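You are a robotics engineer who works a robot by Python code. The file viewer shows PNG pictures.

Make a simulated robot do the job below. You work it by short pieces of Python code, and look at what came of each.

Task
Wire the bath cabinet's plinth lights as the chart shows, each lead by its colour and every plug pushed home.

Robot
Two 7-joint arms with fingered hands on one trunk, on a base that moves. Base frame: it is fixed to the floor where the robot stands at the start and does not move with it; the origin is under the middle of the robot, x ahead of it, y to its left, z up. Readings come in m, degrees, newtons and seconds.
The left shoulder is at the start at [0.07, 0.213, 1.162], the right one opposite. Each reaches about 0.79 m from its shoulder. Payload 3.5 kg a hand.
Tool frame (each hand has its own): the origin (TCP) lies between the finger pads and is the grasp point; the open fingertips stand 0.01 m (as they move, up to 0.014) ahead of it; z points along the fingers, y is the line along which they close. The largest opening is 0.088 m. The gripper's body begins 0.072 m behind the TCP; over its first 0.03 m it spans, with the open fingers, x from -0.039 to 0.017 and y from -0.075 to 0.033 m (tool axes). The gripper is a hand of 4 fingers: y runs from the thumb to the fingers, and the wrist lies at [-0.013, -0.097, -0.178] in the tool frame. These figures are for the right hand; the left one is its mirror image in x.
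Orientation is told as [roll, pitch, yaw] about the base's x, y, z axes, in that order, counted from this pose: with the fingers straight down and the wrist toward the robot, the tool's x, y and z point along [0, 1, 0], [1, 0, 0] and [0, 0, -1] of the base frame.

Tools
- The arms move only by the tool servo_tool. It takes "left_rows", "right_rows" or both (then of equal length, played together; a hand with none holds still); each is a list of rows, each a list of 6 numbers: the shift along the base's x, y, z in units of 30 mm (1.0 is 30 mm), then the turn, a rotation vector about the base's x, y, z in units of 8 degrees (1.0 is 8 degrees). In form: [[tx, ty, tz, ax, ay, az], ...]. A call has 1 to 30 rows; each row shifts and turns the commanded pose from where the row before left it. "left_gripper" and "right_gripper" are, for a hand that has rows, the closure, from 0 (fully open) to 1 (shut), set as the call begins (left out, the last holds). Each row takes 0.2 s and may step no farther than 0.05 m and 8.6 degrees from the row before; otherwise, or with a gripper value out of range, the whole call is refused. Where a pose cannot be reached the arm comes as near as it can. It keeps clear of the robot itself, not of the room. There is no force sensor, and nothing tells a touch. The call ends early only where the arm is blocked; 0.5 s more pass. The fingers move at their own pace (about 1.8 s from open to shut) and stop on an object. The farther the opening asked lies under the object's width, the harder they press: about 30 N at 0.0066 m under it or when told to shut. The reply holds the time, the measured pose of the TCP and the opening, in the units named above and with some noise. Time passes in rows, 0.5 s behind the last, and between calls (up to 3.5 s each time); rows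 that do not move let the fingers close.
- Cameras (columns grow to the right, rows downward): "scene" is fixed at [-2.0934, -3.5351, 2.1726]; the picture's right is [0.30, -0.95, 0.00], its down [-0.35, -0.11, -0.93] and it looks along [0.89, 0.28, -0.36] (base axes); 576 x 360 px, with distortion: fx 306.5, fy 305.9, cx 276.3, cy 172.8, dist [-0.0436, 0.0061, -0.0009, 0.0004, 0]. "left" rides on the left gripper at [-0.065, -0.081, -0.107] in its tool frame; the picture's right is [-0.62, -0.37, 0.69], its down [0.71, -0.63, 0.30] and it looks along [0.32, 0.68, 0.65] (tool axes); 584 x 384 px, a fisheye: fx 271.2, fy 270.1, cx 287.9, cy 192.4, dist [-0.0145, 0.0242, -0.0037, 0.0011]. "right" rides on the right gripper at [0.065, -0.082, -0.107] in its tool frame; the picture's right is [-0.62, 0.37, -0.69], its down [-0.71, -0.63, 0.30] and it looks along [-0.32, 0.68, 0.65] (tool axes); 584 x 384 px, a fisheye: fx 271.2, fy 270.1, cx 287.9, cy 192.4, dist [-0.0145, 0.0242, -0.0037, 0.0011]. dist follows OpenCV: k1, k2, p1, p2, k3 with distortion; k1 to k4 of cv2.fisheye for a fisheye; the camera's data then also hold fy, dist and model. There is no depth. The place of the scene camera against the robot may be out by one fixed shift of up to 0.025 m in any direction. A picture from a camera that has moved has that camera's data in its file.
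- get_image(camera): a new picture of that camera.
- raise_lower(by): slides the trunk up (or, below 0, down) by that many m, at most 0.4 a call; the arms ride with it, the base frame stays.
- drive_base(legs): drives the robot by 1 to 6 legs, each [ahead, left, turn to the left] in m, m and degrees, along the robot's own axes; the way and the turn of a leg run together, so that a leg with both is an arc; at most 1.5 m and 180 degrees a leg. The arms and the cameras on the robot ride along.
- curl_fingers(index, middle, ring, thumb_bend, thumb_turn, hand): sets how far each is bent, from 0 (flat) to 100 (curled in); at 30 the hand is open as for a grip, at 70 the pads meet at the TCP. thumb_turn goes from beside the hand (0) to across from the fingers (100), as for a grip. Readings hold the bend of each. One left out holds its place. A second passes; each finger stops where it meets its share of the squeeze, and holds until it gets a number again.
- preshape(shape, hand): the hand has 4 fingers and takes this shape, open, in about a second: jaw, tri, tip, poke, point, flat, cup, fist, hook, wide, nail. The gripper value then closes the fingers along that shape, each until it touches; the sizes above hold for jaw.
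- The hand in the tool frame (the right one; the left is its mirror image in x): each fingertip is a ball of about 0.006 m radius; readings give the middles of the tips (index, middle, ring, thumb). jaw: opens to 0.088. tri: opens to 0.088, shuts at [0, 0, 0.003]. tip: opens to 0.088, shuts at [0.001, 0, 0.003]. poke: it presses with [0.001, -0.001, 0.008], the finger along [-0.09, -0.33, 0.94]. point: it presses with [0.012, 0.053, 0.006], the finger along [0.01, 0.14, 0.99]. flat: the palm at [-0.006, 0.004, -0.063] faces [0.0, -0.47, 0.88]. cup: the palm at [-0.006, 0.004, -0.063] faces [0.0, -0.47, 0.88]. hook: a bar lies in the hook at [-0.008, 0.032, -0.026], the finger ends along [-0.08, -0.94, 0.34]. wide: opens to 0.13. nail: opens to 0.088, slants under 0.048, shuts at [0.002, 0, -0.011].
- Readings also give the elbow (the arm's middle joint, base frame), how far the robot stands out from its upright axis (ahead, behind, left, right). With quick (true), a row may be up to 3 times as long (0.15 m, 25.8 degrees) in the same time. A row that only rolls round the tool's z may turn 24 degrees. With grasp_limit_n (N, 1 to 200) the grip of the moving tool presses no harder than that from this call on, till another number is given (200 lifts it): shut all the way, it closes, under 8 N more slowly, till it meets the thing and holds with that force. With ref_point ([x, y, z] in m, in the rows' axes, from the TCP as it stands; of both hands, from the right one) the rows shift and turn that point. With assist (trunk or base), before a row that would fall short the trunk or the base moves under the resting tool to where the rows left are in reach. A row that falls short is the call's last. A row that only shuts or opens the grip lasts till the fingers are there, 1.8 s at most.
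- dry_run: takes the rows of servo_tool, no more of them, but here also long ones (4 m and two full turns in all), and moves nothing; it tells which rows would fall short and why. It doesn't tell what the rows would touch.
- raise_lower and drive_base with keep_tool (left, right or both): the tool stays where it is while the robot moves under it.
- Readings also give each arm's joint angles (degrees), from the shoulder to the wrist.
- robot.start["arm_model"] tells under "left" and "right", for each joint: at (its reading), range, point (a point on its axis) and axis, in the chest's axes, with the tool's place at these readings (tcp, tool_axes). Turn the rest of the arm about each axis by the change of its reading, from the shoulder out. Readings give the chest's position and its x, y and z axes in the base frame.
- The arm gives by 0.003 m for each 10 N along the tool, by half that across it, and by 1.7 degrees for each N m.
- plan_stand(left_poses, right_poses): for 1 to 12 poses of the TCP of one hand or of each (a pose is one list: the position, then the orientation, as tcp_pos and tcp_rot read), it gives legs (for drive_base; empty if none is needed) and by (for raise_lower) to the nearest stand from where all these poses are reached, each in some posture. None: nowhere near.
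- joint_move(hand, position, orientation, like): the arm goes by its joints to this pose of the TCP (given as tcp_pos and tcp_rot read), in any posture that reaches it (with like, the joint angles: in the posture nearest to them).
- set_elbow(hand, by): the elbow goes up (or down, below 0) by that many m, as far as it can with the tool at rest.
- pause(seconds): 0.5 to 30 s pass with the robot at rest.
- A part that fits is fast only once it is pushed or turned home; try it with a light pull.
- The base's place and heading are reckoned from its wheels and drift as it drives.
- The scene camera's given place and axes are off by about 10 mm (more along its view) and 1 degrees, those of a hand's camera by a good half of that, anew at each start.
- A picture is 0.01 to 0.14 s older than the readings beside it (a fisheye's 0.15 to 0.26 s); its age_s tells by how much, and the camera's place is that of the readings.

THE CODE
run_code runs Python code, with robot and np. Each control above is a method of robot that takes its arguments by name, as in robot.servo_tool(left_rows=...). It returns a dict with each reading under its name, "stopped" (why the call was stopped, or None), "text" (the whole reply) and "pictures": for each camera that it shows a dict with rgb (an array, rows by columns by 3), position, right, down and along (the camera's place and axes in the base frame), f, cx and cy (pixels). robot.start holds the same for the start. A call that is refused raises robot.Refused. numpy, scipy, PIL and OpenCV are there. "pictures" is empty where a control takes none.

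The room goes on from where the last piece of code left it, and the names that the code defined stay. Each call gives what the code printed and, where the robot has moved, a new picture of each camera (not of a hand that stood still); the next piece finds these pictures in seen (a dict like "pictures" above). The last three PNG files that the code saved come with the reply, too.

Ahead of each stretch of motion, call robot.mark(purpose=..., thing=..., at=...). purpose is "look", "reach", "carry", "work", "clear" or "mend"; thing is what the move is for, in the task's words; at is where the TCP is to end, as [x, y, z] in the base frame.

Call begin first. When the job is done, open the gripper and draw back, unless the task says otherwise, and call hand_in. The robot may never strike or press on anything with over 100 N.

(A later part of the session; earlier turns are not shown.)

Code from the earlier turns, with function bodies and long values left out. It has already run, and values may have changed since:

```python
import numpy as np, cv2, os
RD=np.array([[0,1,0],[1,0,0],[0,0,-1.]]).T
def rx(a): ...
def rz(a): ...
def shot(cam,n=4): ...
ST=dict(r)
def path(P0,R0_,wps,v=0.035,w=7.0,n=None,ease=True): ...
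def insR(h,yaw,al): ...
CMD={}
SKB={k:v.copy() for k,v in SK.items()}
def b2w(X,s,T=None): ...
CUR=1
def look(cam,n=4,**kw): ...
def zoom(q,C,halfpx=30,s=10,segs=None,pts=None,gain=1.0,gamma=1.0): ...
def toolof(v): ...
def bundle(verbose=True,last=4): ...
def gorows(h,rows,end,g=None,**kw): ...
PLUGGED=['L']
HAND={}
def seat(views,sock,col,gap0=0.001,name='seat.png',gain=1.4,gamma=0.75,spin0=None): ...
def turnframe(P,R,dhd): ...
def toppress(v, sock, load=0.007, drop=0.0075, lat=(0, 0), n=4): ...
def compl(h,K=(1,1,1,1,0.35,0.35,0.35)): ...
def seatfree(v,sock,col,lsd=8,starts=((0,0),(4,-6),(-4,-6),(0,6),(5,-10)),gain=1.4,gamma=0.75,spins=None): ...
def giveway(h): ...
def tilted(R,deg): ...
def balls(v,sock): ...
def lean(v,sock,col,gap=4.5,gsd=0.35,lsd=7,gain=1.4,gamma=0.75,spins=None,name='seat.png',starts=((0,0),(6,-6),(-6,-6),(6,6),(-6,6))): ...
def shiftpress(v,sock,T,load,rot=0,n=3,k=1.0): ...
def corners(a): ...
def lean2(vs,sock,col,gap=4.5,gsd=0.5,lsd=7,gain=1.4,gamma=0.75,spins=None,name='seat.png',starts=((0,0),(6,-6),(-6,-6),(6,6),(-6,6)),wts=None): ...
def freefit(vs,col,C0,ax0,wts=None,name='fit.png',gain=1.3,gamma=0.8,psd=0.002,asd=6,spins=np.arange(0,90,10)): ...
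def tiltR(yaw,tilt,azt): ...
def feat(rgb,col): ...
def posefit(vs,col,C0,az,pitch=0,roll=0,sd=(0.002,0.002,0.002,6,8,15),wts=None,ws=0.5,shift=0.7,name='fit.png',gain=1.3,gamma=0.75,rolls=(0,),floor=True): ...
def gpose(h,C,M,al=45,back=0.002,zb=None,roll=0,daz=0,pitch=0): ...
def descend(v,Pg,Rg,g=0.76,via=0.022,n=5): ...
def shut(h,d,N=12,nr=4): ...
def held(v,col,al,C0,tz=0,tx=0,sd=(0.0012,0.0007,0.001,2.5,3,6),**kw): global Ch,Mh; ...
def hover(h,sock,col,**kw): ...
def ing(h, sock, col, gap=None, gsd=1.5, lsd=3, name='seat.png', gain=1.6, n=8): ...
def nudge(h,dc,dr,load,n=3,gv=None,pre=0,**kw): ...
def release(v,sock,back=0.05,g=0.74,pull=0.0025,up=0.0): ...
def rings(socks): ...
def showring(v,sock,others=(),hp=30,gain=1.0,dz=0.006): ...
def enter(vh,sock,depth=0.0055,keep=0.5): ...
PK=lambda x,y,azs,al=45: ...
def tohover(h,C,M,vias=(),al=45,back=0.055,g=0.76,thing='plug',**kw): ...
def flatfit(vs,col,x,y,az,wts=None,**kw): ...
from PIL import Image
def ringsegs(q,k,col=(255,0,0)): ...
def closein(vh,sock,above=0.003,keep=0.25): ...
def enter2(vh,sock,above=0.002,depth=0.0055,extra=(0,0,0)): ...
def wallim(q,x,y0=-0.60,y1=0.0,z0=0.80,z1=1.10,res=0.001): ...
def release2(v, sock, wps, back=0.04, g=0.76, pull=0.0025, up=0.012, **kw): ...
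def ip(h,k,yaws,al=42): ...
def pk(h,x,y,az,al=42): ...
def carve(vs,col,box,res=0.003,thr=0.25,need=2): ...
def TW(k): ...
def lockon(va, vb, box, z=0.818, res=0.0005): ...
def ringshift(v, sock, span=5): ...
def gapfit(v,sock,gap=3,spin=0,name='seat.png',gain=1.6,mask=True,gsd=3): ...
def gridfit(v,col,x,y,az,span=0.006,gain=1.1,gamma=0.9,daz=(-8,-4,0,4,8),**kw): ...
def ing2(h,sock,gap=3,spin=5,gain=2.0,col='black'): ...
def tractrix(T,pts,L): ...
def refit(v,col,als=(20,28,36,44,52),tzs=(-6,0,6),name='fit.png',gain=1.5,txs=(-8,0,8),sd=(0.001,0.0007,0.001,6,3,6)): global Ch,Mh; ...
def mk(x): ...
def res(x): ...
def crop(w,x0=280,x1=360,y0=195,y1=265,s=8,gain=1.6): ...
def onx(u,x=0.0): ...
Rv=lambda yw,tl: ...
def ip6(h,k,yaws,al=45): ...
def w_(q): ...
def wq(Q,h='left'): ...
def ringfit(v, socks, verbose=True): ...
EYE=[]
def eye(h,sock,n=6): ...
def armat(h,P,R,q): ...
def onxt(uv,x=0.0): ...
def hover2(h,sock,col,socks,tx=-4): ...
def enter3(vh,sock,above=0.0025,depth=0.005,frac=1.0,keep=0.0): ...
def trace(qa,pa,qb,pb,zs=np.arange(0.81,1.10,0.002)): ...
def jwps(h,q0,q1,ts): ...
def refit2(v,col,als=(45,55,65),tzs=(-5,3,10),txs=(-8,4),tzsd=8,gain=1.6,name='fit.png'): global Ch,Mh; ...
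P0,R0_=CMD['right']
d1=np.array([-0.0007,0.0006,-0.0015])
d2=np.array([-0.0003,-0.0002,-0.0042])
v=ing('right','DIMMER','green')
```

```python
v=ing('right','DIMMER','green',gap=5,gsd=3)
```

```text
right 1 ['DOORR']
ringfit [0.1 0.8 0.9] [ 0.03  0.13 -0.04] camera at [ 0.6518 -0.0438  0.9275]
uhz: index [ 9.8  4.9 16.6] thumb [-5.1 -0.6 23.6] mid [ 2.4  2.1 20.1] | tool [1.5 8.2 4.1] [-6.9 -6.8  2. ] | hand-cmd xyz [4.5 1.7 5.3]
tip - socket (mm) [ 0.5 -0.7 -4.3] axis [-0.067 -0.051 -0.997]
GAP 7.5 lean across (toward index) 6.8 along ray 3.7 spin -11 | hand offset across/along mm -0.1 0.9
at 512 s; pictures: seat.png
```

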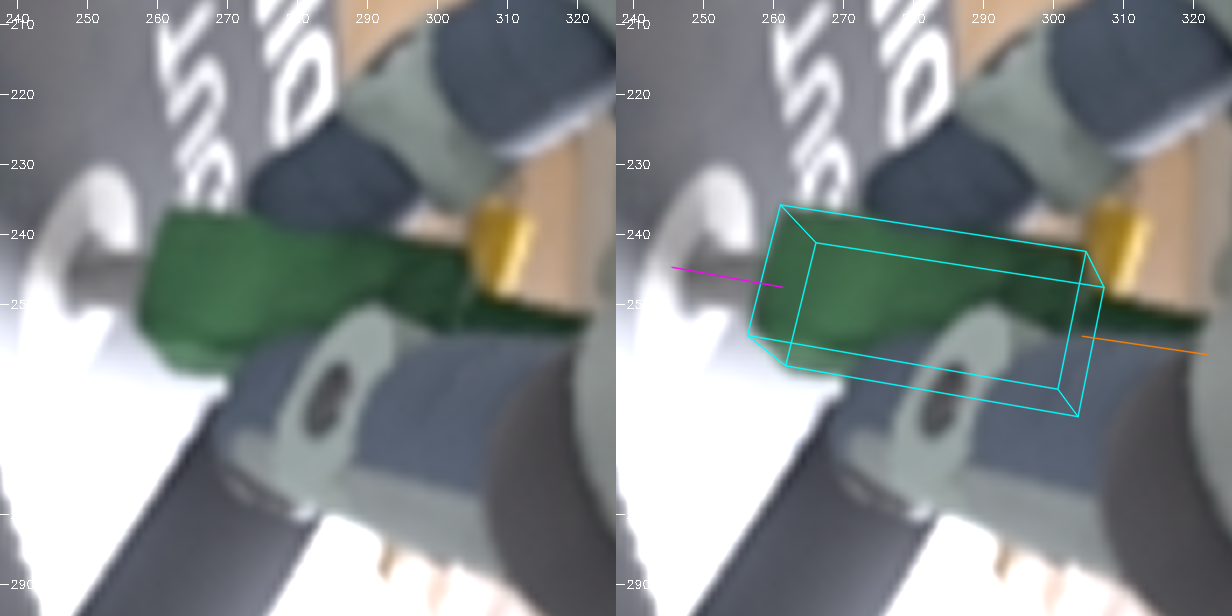

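```python
print(ST['right_bend'])
Pt,Rt=toolof(v); R_=CMD['right'][1]; u_,h_=HAND['u'],HAND['h']
Pn=Pt+(-1.6*u_-2.5*h_+np.array([0,0,2.4])-np.array([0.7,0.2,1.2]))/1000
robot.mark(purpose='mend',thing='green plug in DIMMER OUT, pinch skewed',at=list(map(float,Pn)))
rows=path(*CMD['right'],[(Pn,R_)],n=2,ease=False)+[[0.]*6]*3
r=gorows('right',rows,(Pn,R_),g=1.0,grasp_limit_n=3.5)
```

```text
[66.0, 100.0, 100.0, 69.0, 100.0]
right 5 rows; stopped None pos [ 0.7429 -0.1499  0.8811] err [-0.3 -1.3  0.9] w 0.0027 q [101.5, 23.6, -10.3, 92.5, 42.3, 2.5, 24.9] chest z 1.2703
at 513 s; pictures: scene, right
```

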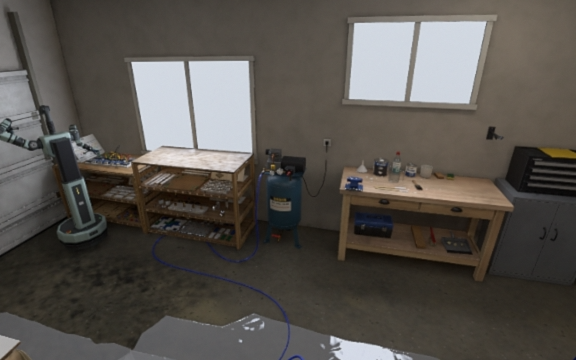

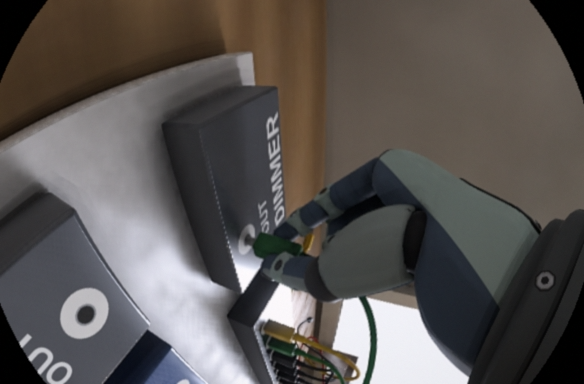

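```python
v=ing('right','DIMMER','green',gap=7.5,gsd=2); print(ST['right_bend'])
```

```text
right 1 ['DOORR']
ringfit [-0.   0.7 -1.1] [ 0.03  0.11 -0.03] camera at [ 0.6522 -0.0475  0.9294]
uhz: index [10.8  0.9 18.7] thumb [-9.1 -1.9 22.1] mid [ 0.9 -0.5 20.4] | tool [ 1.  10.1  3.7] [-3.  -9.9  3.1] | hand-cmd xyz [ 1.7 -1.2  0.4]
tip - socket (mm) [-0.1 -4.7 -2.7] axis [-0.077 -0.056 -0.996]
GAP 7.2 lean across (toward index) -1.4 along ray 3.7 spin -7 | hand offset across/along mm -3.2 3.5
[64.0, 98.0, 100.0, 69.0, 100.0]
at 513 s; pictures: seat.png
```

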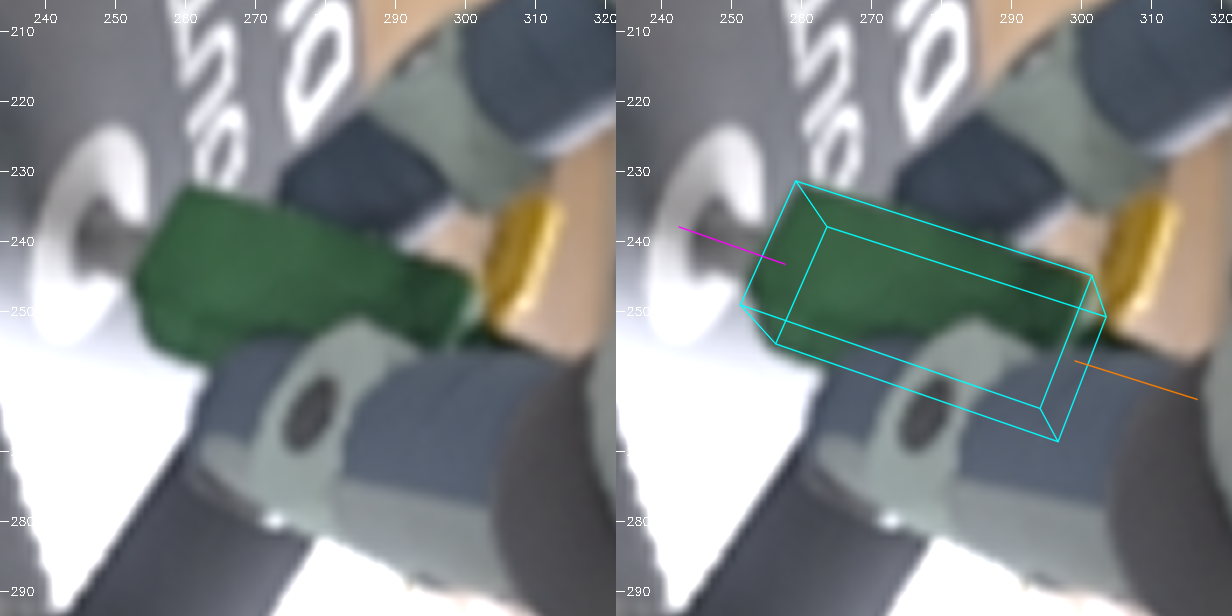

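```python
robot.mark(purpose='work',thing='push plug home in socket DIMMER OUT',at=list(map(float,CMD['right'][0]-[0,0,0.008])))
r=nudge('right',-1.0,-0.3,6.0,n=3,pre=2,g=1.0,grasp_limit_n=18)
```

```text
right 5 rows; stopped None pos [ 0.7433 -0.1491  0.877 ] err [ 3.7 -0.1  2.8] w 0.0007 q [100.5, 23.3, -9.8, 91.9, 42.8, 2.7, 25.7] chest z 1.2704
at 515 s; pictures: scene, right
```

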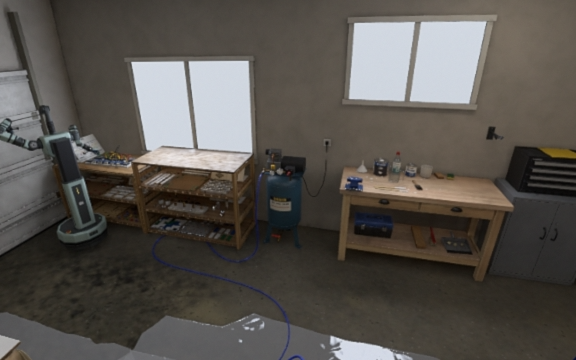

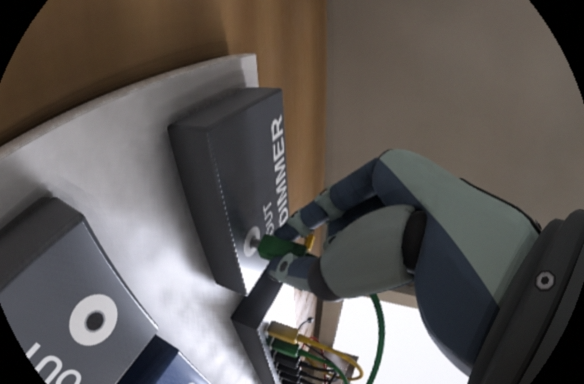

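```python
v=ing('right','DIMMER','green',gap=5,gsd=3); print(ST['right_bend'])
```

```text
right 1 ['DOORR']
ringfit [ 0.8 -0.4 -0.1] [ 0.03  0.11 -0.07] camera at [ 0.6506 -0.0462  0.9259]
uhz: index [10.2  2.3 15.8] thumb [-7.1 -3.4 21.9] mid [ 1.6 -0.6 18.8] | tool [ 1.  10.1  3.7] [-7.  -7.3  2.5] | hand-cmd xyz [4.1 0.8 3.4]
tip - socket (mm) [-0.7 -3.4 -5.7] axis [-0.067 -0.053 -0.996]
GAP 7.5 lean across (toward index) -1.8 along ray -0.4 spin -6 | hand offset across/along mm -2.7 2.1
[64.0, 100.0, 100.0, 70.0, 100.0]
at 515 s; pictures: seat.png
```

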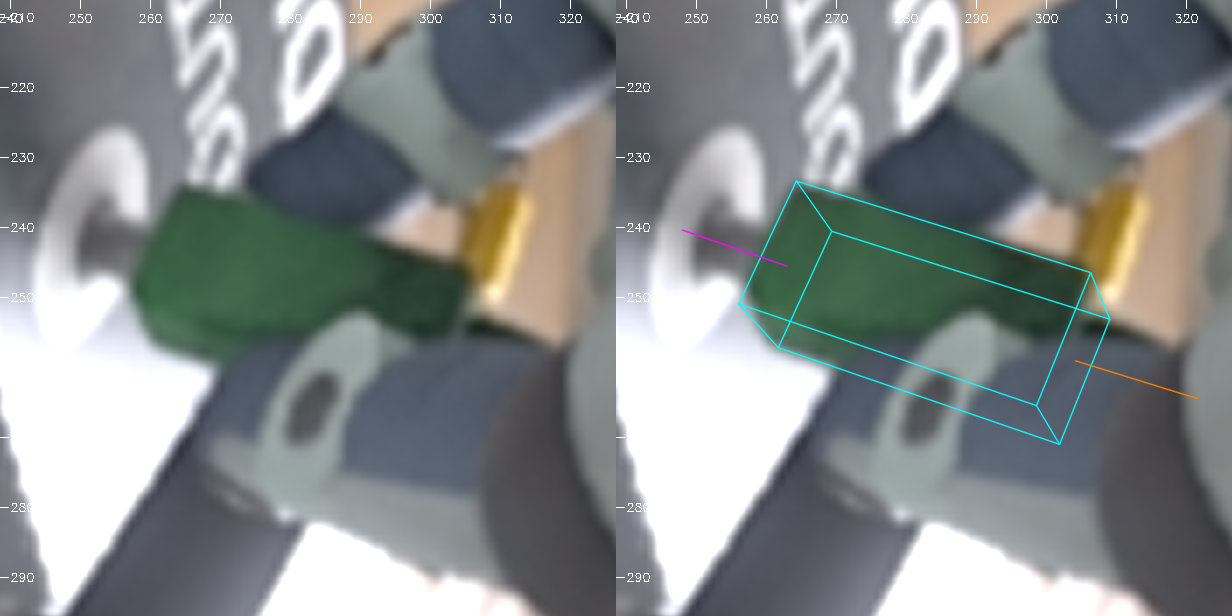

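```python
r=nudge('right',0.0,0.3,4.5,n=3,pre=1,g=1.0,grasp_limit_n=26)
```

```text
right 4 rows; stopped None pos [ 0.7427 -0.1455  0.8749] err [4.9 3.8 5.2] w 0.0004 q [100.0, 23.0, -9.4, 91.9, 43.2, 3.2, 26.6] chest z 1.2708
at 516 s; pictures: scene
```

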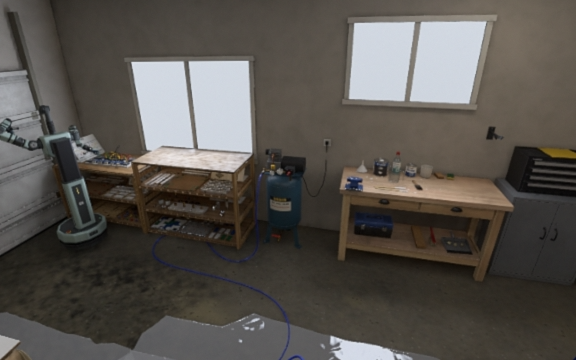

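```python
v=ing('right','DIMMER','green',gap=5,gsd=3); print(ST['right_bend'])
```

```text
right 1 ['DOORR']
ringfit [0.4 0.  0.4] [ 0.05  0.15 -0.05] camera at [ 0.6498 -0.0444  0.9224]
uhz: index [10.2  4.4 12.8] thumb [-4.8 -2.1 23.1] mid [ 2.7  1.2 18. ] | tool [ 1.  10.1  3.7] [-10.3  -5.   -0.5] | hand-cmd xyz [5.7 3.2 4.9]
tip - socket (mm) [-0.8 -1.2 -8.8] axis [-0.058 -0.049 -0.997]
GAP 5.8 lean across (toward index) 7.5 along ray 7.3 spin -19 | hand offset across/along mm -1.3 0.4
[64.0, 100.0, 100.0, 70.0, 100.0]
at 516 s; pictures: seat.png
```

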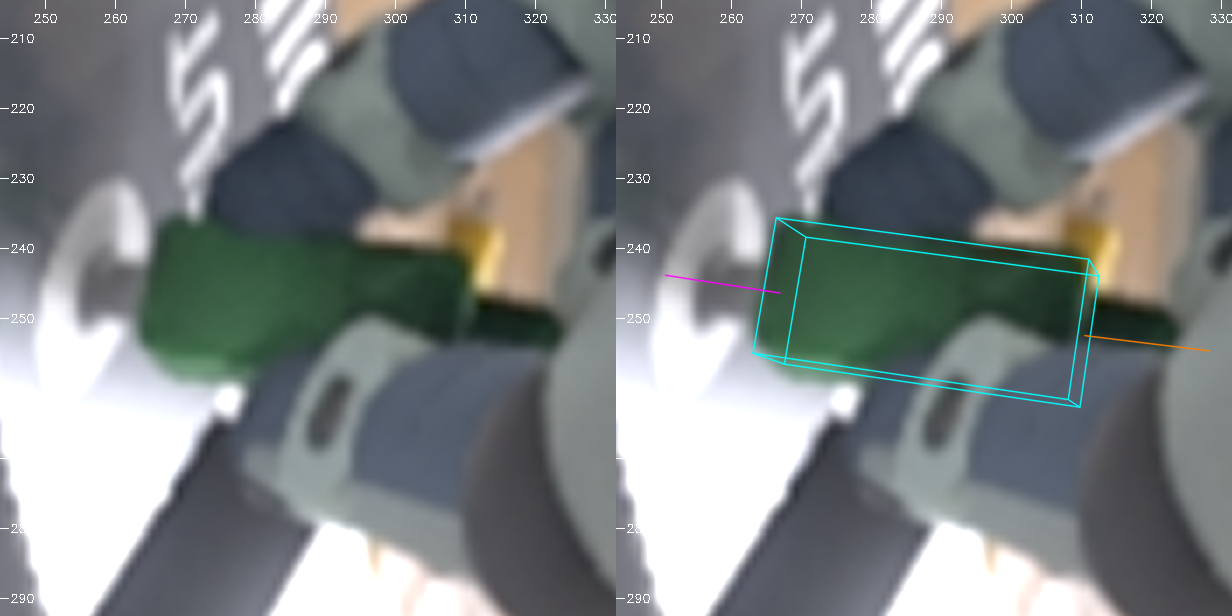

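```python
Pt,Rt=toolof(v); R_=CMD['right'][1]; u_,h_=HAND['u'],HAND['h']
Pn=Pt+(-0.8*u_-3.0*h_+np.array([0,0,1.8])-np.array([1.5,-0.5,0.6]))/1000
robot.mark(purpose='mend',thing='green plug in DIMMER OUT, grip anew',at=list(map(float,Pn)))
rows=path(*CMD['right'],[(Pn,R_)],n=2,ease=False)+[[0.]*6]*2
r=gorows('right',rows,(Pn,R_),g=1.0,grasp_limit_n=3.0)
```

```text
right 4 rows; stopped None pos [ 0.7414 -0.1491  0.8769] err [-0.2 -0.4  1.1] w 0.0 q [100.7, 23.3, -9.8, 92.1, 42.6, 2.6, 25.5] chest z 1.2709
at 517 s; pictures: scene
```

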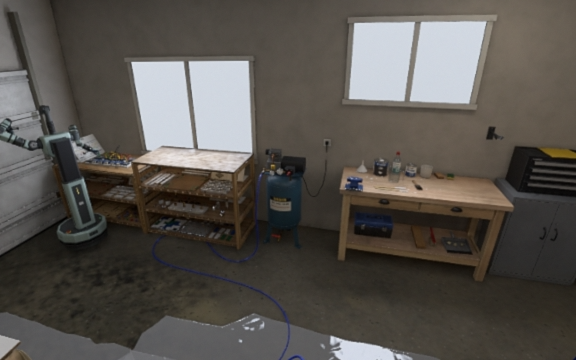

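```python
v=ing('right','DIMMER','green',gap=7,gsd=2); print(ST['right_bend'])
```

```text
right 1 ['DOORR']
ringfit [-0.1  0.2 -0.6] [-0.    0.02 -0.09] camera at [ 0.6501 -0.0462  0.9258]
uhz: index [ 9.8  1.  14.8] thumb [-10.6  -1.9  19.5] mid [-0.4 -0.4 17.1] | tool [ 0.3 11.   5. ] [-4.5 -9.5  3.3] | hand-cmd xyz [1.1 0.2 1.5]
tip - socket (mm) [-2.1 -3.6 -6. ] axis [-0.072 -0.054 -0.996]
GAP 5.3 lean across (toward index) -4.3 along ray 7.7 spin -9 | hand offset across/along mm -3.9 1.3
[63.0, 100.0, 100.0, 70.0, 100.0]
at 517 s; pictures: seat.png
```

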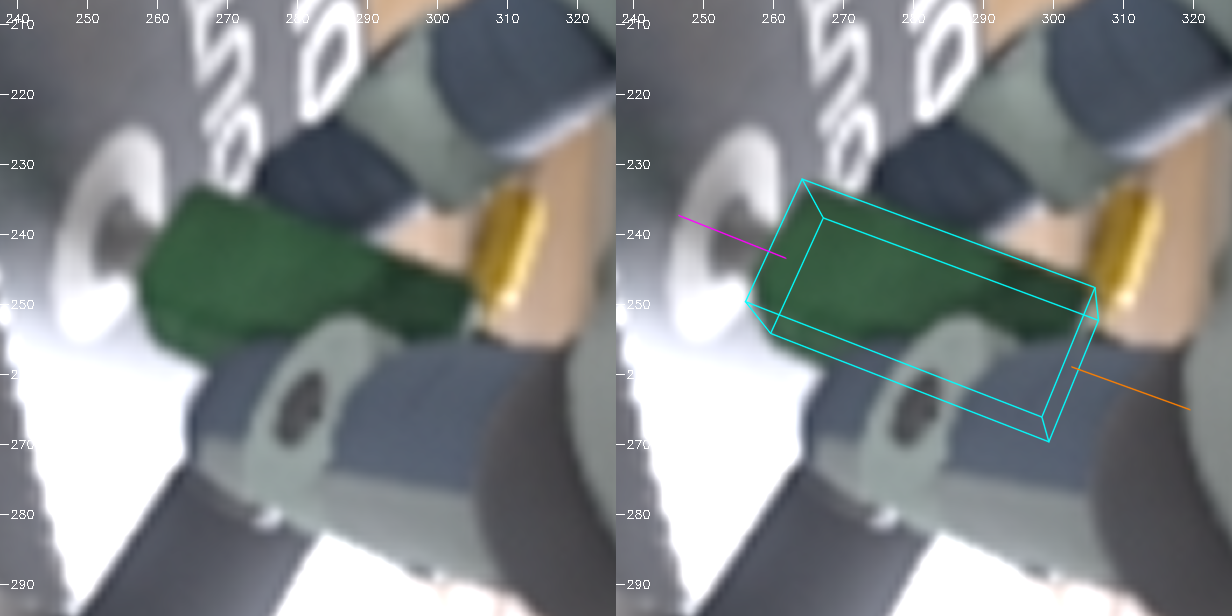

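```python
S=b2w(SKB['DIMMER'],CUR); Rn=insR('right',8,41); tc=np.array([0.0005,0,0.003])
Pn=S+(0.8*HAND['u']-1.0*HAND['h']+np.array([0,0,22.0]))/1000-Rn@tc
rows=[[0.]*6]+path(*CMD['right'],[(Pn,Rn)],n=3,ease=False)
r=gorows('right',rows,(Pn,Rn),g=0.79,grasp_limit_n=20)
```

```text
right 4 rows; stopped None pos [ 0.745  -0.1515  0.8837] err [ 0.  -0.5  1.3] w 0.0184 q [93.2, 17.0, -10.3, 83.4, 49.4, -8.6, 21.5] chest z 1.2708
at 520 s; pictures: scene, right
```

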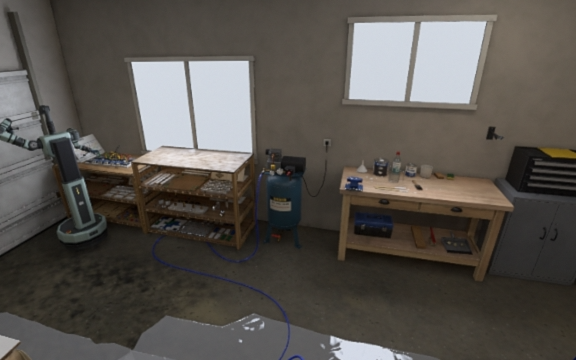

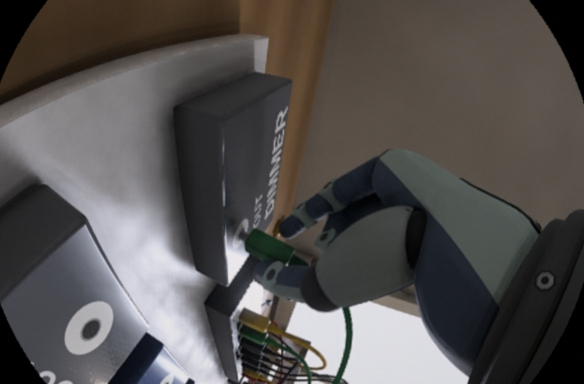

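```python
v=ing('right','DIMMER','green',gap=6,gsd=2,lsd=5); print(ST['right_bend'])
```

```text
right 1 ['DOORR']
ringfit [-0.6  0.   0.1] [0.35 0.21 0.11] camera at [ 0.6519 -0.0414  0.9053]
uhz: index [17.8 -2.4 22.1] thumb [-13.8  -2.   23.1] mid [ 2.  -2.2 22.6] | tool [-0.5 15.8  4. ] [ -0.9 -15.8   3.2] | hand-cmd xyz [1.3 0.2 0.1]
tip - socket (mm) [  2.4 -10.8   1.2] axis [-0.028 -0.254 -0.967]
GAP 5.4 lean across (toward index) -4.2 along ray 6.5 spin -5 | hand offset across/along mm -5.1 9.9
[60.0, 93.0, 95.0, 61.0, 100.0]
at 520 s; pictures: seat.png
```

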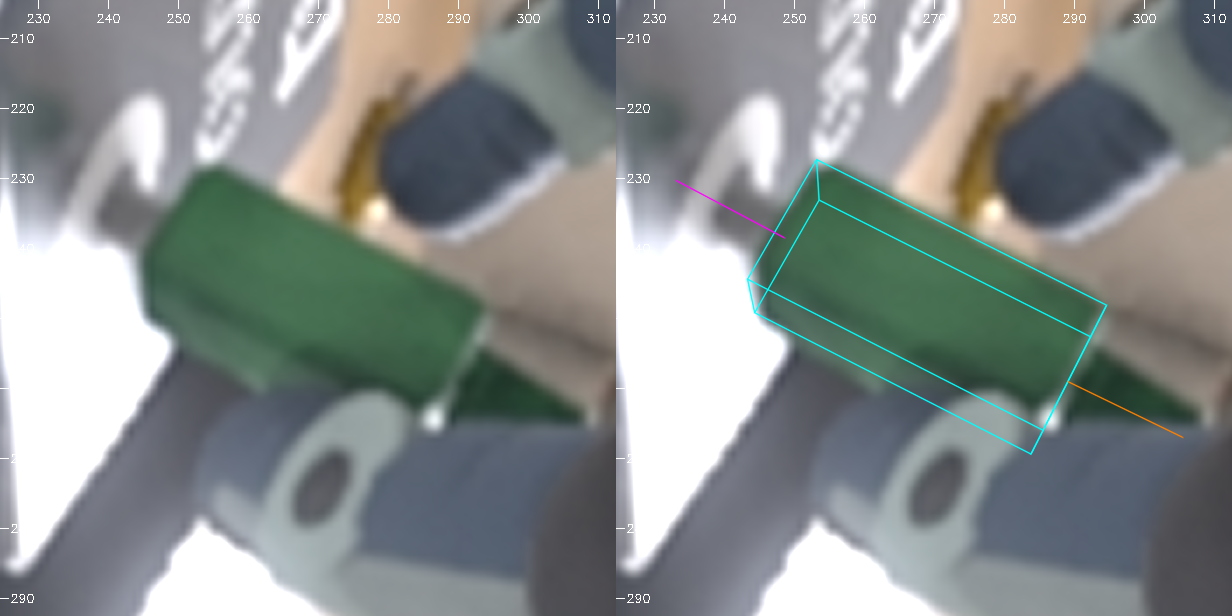

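```python
r=shut('right',(-1.8*HAND['u']+0.2*HAND['h'])/1000,N=7,nr=4)
```

```text
right 4 rows; stopped None pos [ 0.7429 -0.1507  0.8835] err [-0.3  0.4  1.1] w 0.0084 q [93.2, 16.9, -10.2, 83.7, 49.4, -8.4, 21.8] chest z 1.2708
at 521 s; pictures: scene, right
```

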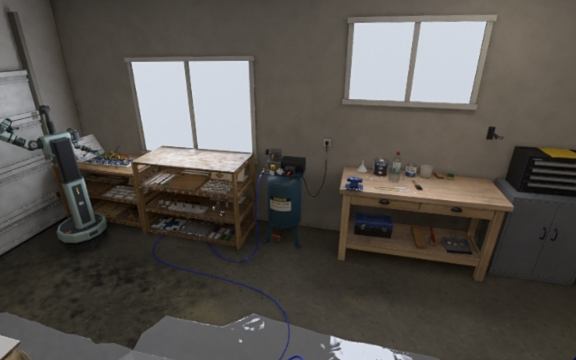

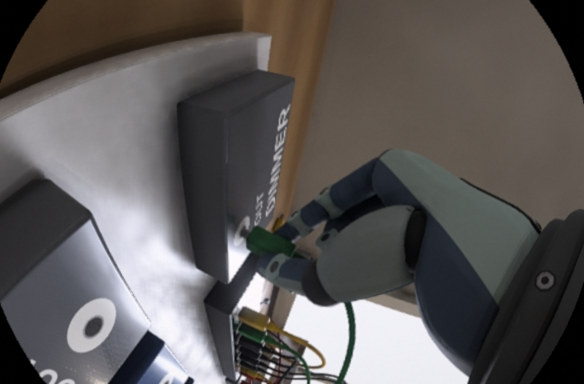

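```python
v=eye('right','DIMMER',8); refit2(v,'green',als=(32,42),tzs=(-4,4),txs=(-10,2)); v=ing('right','DIMMER','green',gap=6,gsd=2,lsd=4)
```

```text
right 0 []
ringfit [ 0.2  0.3 -0.8] [ 0.05  0.07 -0.01] camera at [ 0.6505 -0.0416  0.9046]
uhz: index [ 8.9 -1.  21.4] thumb [-10.3  -1.3  23. ] mid [-0.7 -1.1 22.2] | tool [1.1 8.2 3.1] [ -0.2 -11.    2.3] | hand-cmd xyz [ 1.7 -0.2 -0. ]
cost -164.3 alpha 40.9 tz 4.9 tx -7.1 [1.4 0.1 2. ]
cost -164.3 alpha 40.8 tz 4.8 tx -7.1 [1.4 0.1 2. ]
cost -164.3 alpha 40.8 tz 4.9 tx -7.4 [1.4 0.2 2.1]
cost -164.2 alpha 40.4 tz 4.5 tx -7.6 [1.3 0.  1.8]
right 0 []
ringfit [ 0.2  0.3 -0.7] [0.07 0.07 0.01] camera at [ 0.6505 -0.0416  0.9046]
uhz: index [ 8.9 -1.  21.4] thumb [-10.2  -1.2  23. ] mid [-0.7 -1.1 22.2] | tool [1.1 8.2 3.1] [ -0.2 -11.    2.3] | hand-cmd xyz [ 1.7 -0.2 -0. ]
tip - socket (mm) [ 2.3 -2.7 -4.6] axis [ 0.08   0.015 -0.997]
GAP 6.1 lean across (toward index) -3.7 along ray 0.8 spin -6 | hand offset across/along mm -0.0 3.6
at 521 s; pictures: fit.png, seat.png
```

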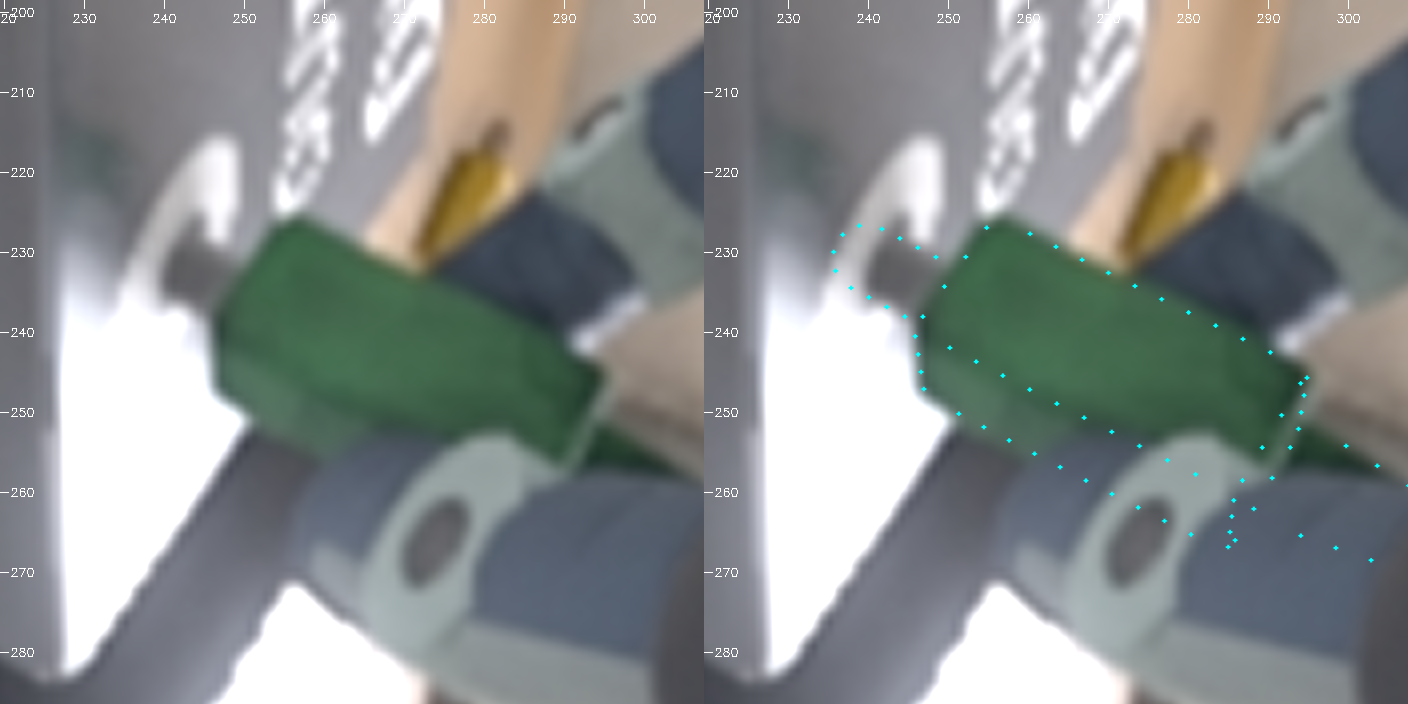

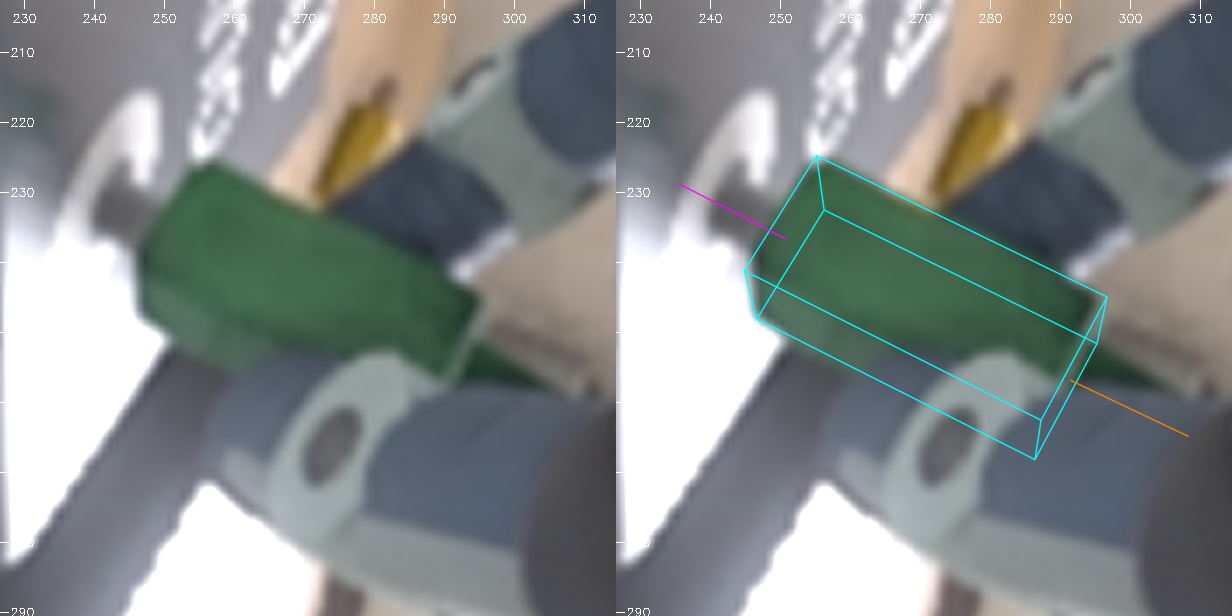

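```python
robot.mark(purpose='work',thing='push plug home in socket DIMMER OUT',at=list(map(float,CMD['right'][0]-[0,0,0.008])))
r=nudge('right',0.2,0.5,7.0,n=3,pre=2,g=1.0,grasp_limit_n=24)
```

```text
right 5 rows; stopped None pos [ 0.7423 -0.1521  0.8804] err [ 1.2 -1.   5. ] w 0.0051 q [92.3, 16.6, -10.0, 83.2, 50.0, -8.3, 22.4] chest z 1.2712
at 522 s; pictures: scene, right
```

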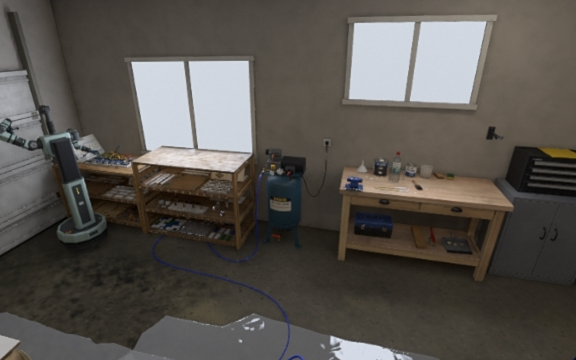

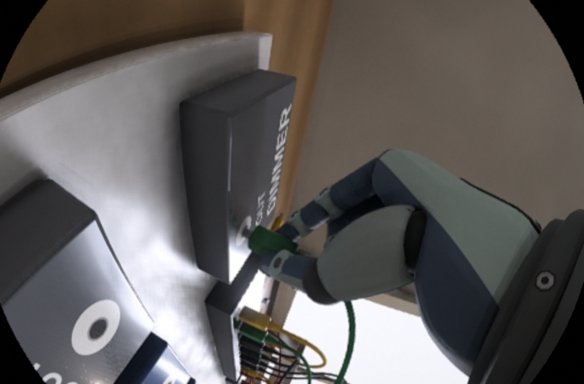

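```python
v=ing('right','DIMMER','green',gap=4,gsd=3)
```

```text
right 0 []
ringfit [-0.2 -0.1  1.8] [-0.04  0.11 -0.05] camera at [ 0.6496 -0.0423  0.9021]
uhz: index [ 8.2 -1.7 20.5] thumb [-8.9 -2.5 22.5] mid [-0.3 -2.1 21.5] | tool [1.1 8.2 3.1] [-1.  -8.9  2.4] | hand-cmd xyz [ 3.1 -0.9  6. ]
tip - socket (mm) [ 1.9 -3.7 -5.5] axis [ 0.089  0.009 -0.996]
GAP 5.6 lean across (toward index) -4.3 along ray 5.2 spin -5 | hand offset across/along mm -0.9 4.0
at 522 s; pictures: seat.png
```

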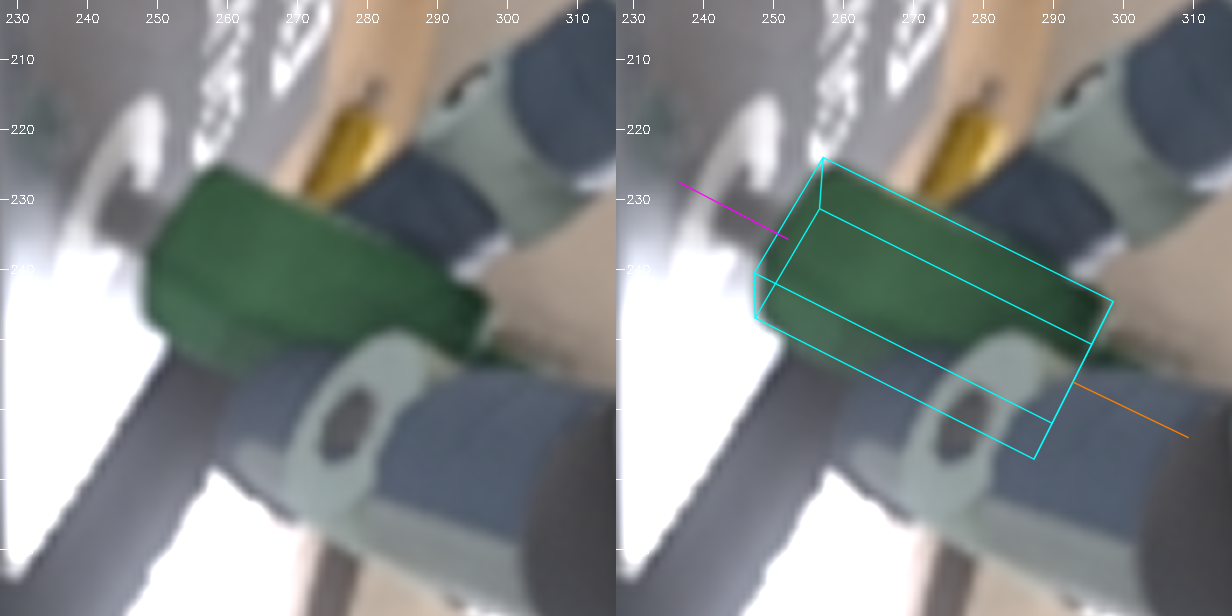

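```python
r=nudge('right',2.0,-1.8,4.5,n=3)
```

```text
right 3 rows; stopped None pos [ 0.7424 -0.1506  0.8763] err [ 2.6 -2.3  5.4] w 0.0049 q [91.2, 16.2, -9.7, 81.9, 50.1, -8.9, 22.5] chest z 1.2716
at 523 s; pictures: scene, right
```

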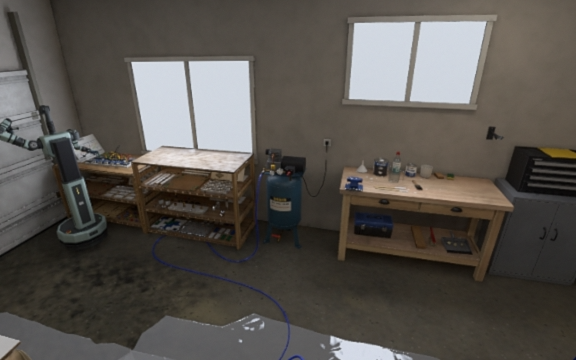

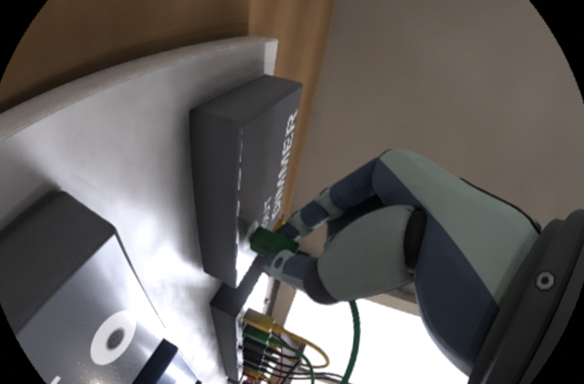

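```python
v=ing('right','DIMMER','green',gap=2.5,gsd=3)
```

```text
right 0 []
ringfit [-0.   0.2  0.9] [-0.    0.02 -0.12] camera at [ 0.6485 -0.0392  0.8964]
uhz: index [ 8.3  0.9 14.6] thumb [-9.8  0.5 17.3] mid [-0.7  0.7 16. ] | tool [1.4 9.1 3.9] [-1.  -8.9  2.4] | hand-cmd xyz [ 3.2 -0.8  5.3]
tip - socket (mm) [  0.8  -0.8 -10.7] axis [ 0.093  0.008 -0.996]
GAP 0.6 lean across (toward index) -0.5 along ray 4.9 spin -11 | hand offset across/along mm 0.1 1.1
at 523 s; pictures: seat.png
```

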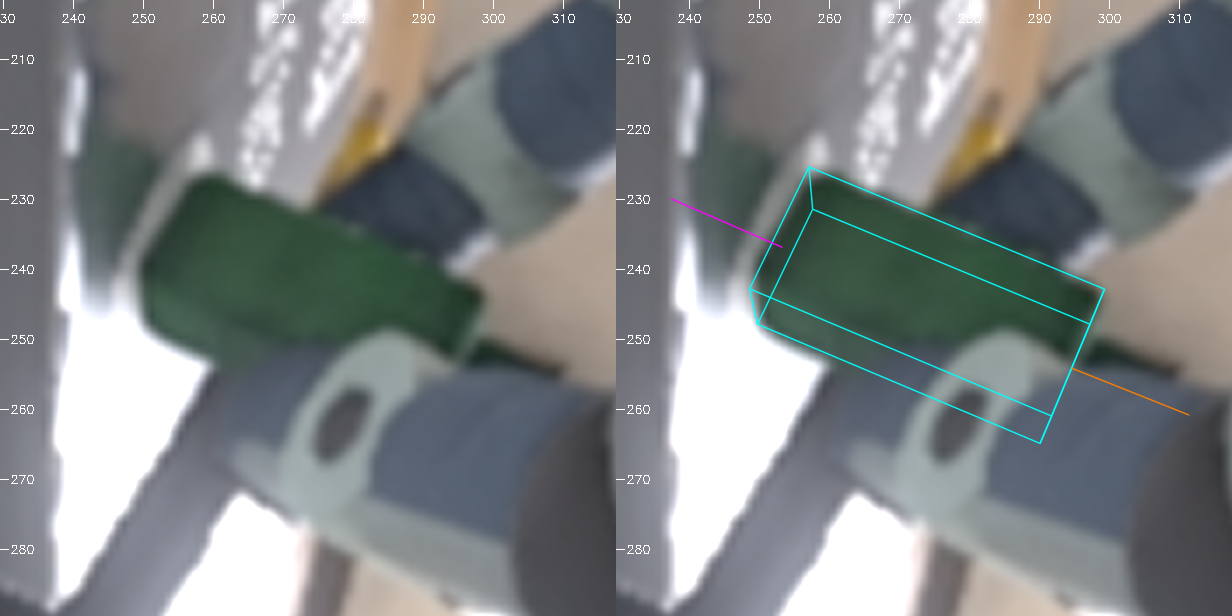

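```python
r=nudge('right',0.3,-0.5,1.8,n=1)
```

```text
right 1 rows; stopped None pos [ 0.7422 -0.1505  0.876 ] err [ 3.1 -2.8  6.9] w 0.0051 q [90.9, 16.2, -9.7, 81.5, 50.2, -9.1, 22.5] chest z 1.2715
at 524 s; pictures: scene
```

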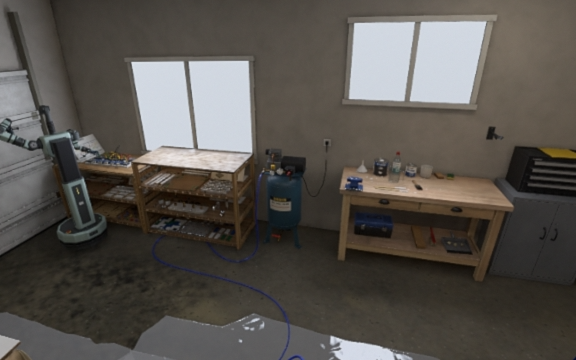

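```python
v=ing('right','DIMMER','green',gap=1,gsd=3)
```

```text
right 0 []
ringfit [ 1.3 -0.6  0.2] [ 0.03  0.12 -0.08] camera at [ 0.6486 -0.0395  0.8959]
uhz: index [ 8.2  0.5 14.3] thumb [-9.8  0.1 17. ] mid [-0.8  0.3 15.6] | tool [1.4 9.1 3.9] [-1.  -8.9  2.4] | hand-cmd xyz [ 4.  -1.9  6.8]
tip - socket (mm) [  0.8  -1.3 -11. ] axis [ 0.094  0.007 -0.996]
GAP 0.5 lean across (toward index) -1.3 along ray 4.7 spin -9 | hand offset across/along mm -0.2 1.5
at 524 s; pictures: seat.png
```

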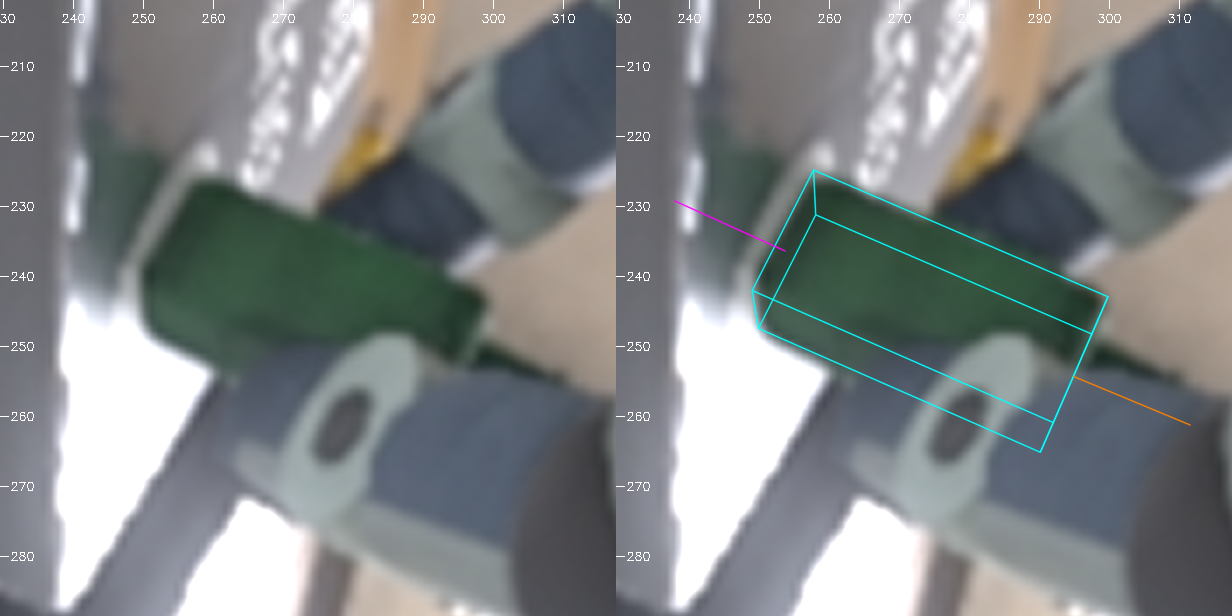

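```python
EYE[:]=[]
r=release2(v,'DIMMER',[((0.745,-0.085,0.985),rz(2)@rx(-42)@RD)],back=0.04,up=0.016,pull=0.002,n=6)
```

```text
right 2 rows; stopped None pos [ 0.7443 -0.1492  0.8767] err mm [ 1.3  0.4 -1.2] rot err [ 0.1  0.2 -0.4] w 0.005 q [92.2, 16.6, -9.9, 82.7, 49.5, -8.8, 22.0] chest z 1.2713
right 8 rows; stopped None pos [ 0.7459 -0.0845  0.9862] err [0.9 0.5 1.2] w 0.0227 q [111.3, 14.7, -11.3, 84.9, 52.7, -20.4, 16.3] chest z 1.2714
at 527 s; pictures: scene, right
```

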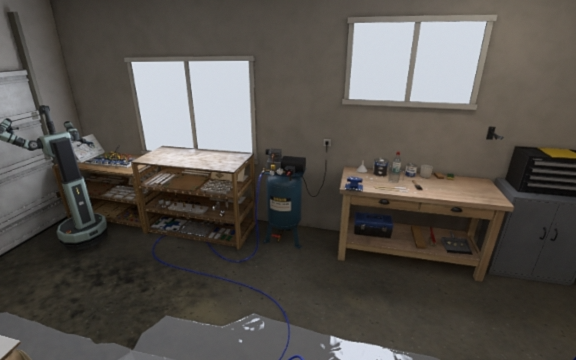

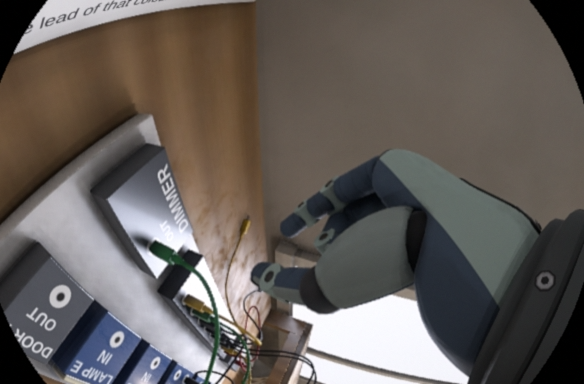

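```python
v=look('right',8,skip=PLUGGED); bundle(last=1); seat([v],'DIMMER','green'); vM=v
Image.fromarray(cv2.resize(np.clip(v['rgb']*1.2,0,255).astype(np.uint8),None,fx=2,fy=2,interpolation=cv2.INTER_CUBIC)).save('r.png')
p=shot('scene',16); Image.fromarray(zoom(p,(108,148),24,20,gain=1.3)).save('s.png')
```

```text
right 4 ['DOORR', 'E', 'D', 'COUT']
('left', [-4.1, 3.7, 0.6], [-0.22, -0.25, 0.22]) ('right', [1.1, -0.2, 3.5], [0.64, -0.57, -0.21]) sd [[0.2, 0.2, 0.3], [0.2, 0.2, 0.2]]
stand 12 [ -3.32 -23.81  -3.07] z 0.8581
  right 12 4 rms 0.06 max 0.12 [-0.4 -0.2 -1. ] [0.1  0.02 0.15]
DIMMER gap mm 0.6 lean -0.8 0.9 spin 74
at 527 s; pictures: seat.png, r.png, s.png
```

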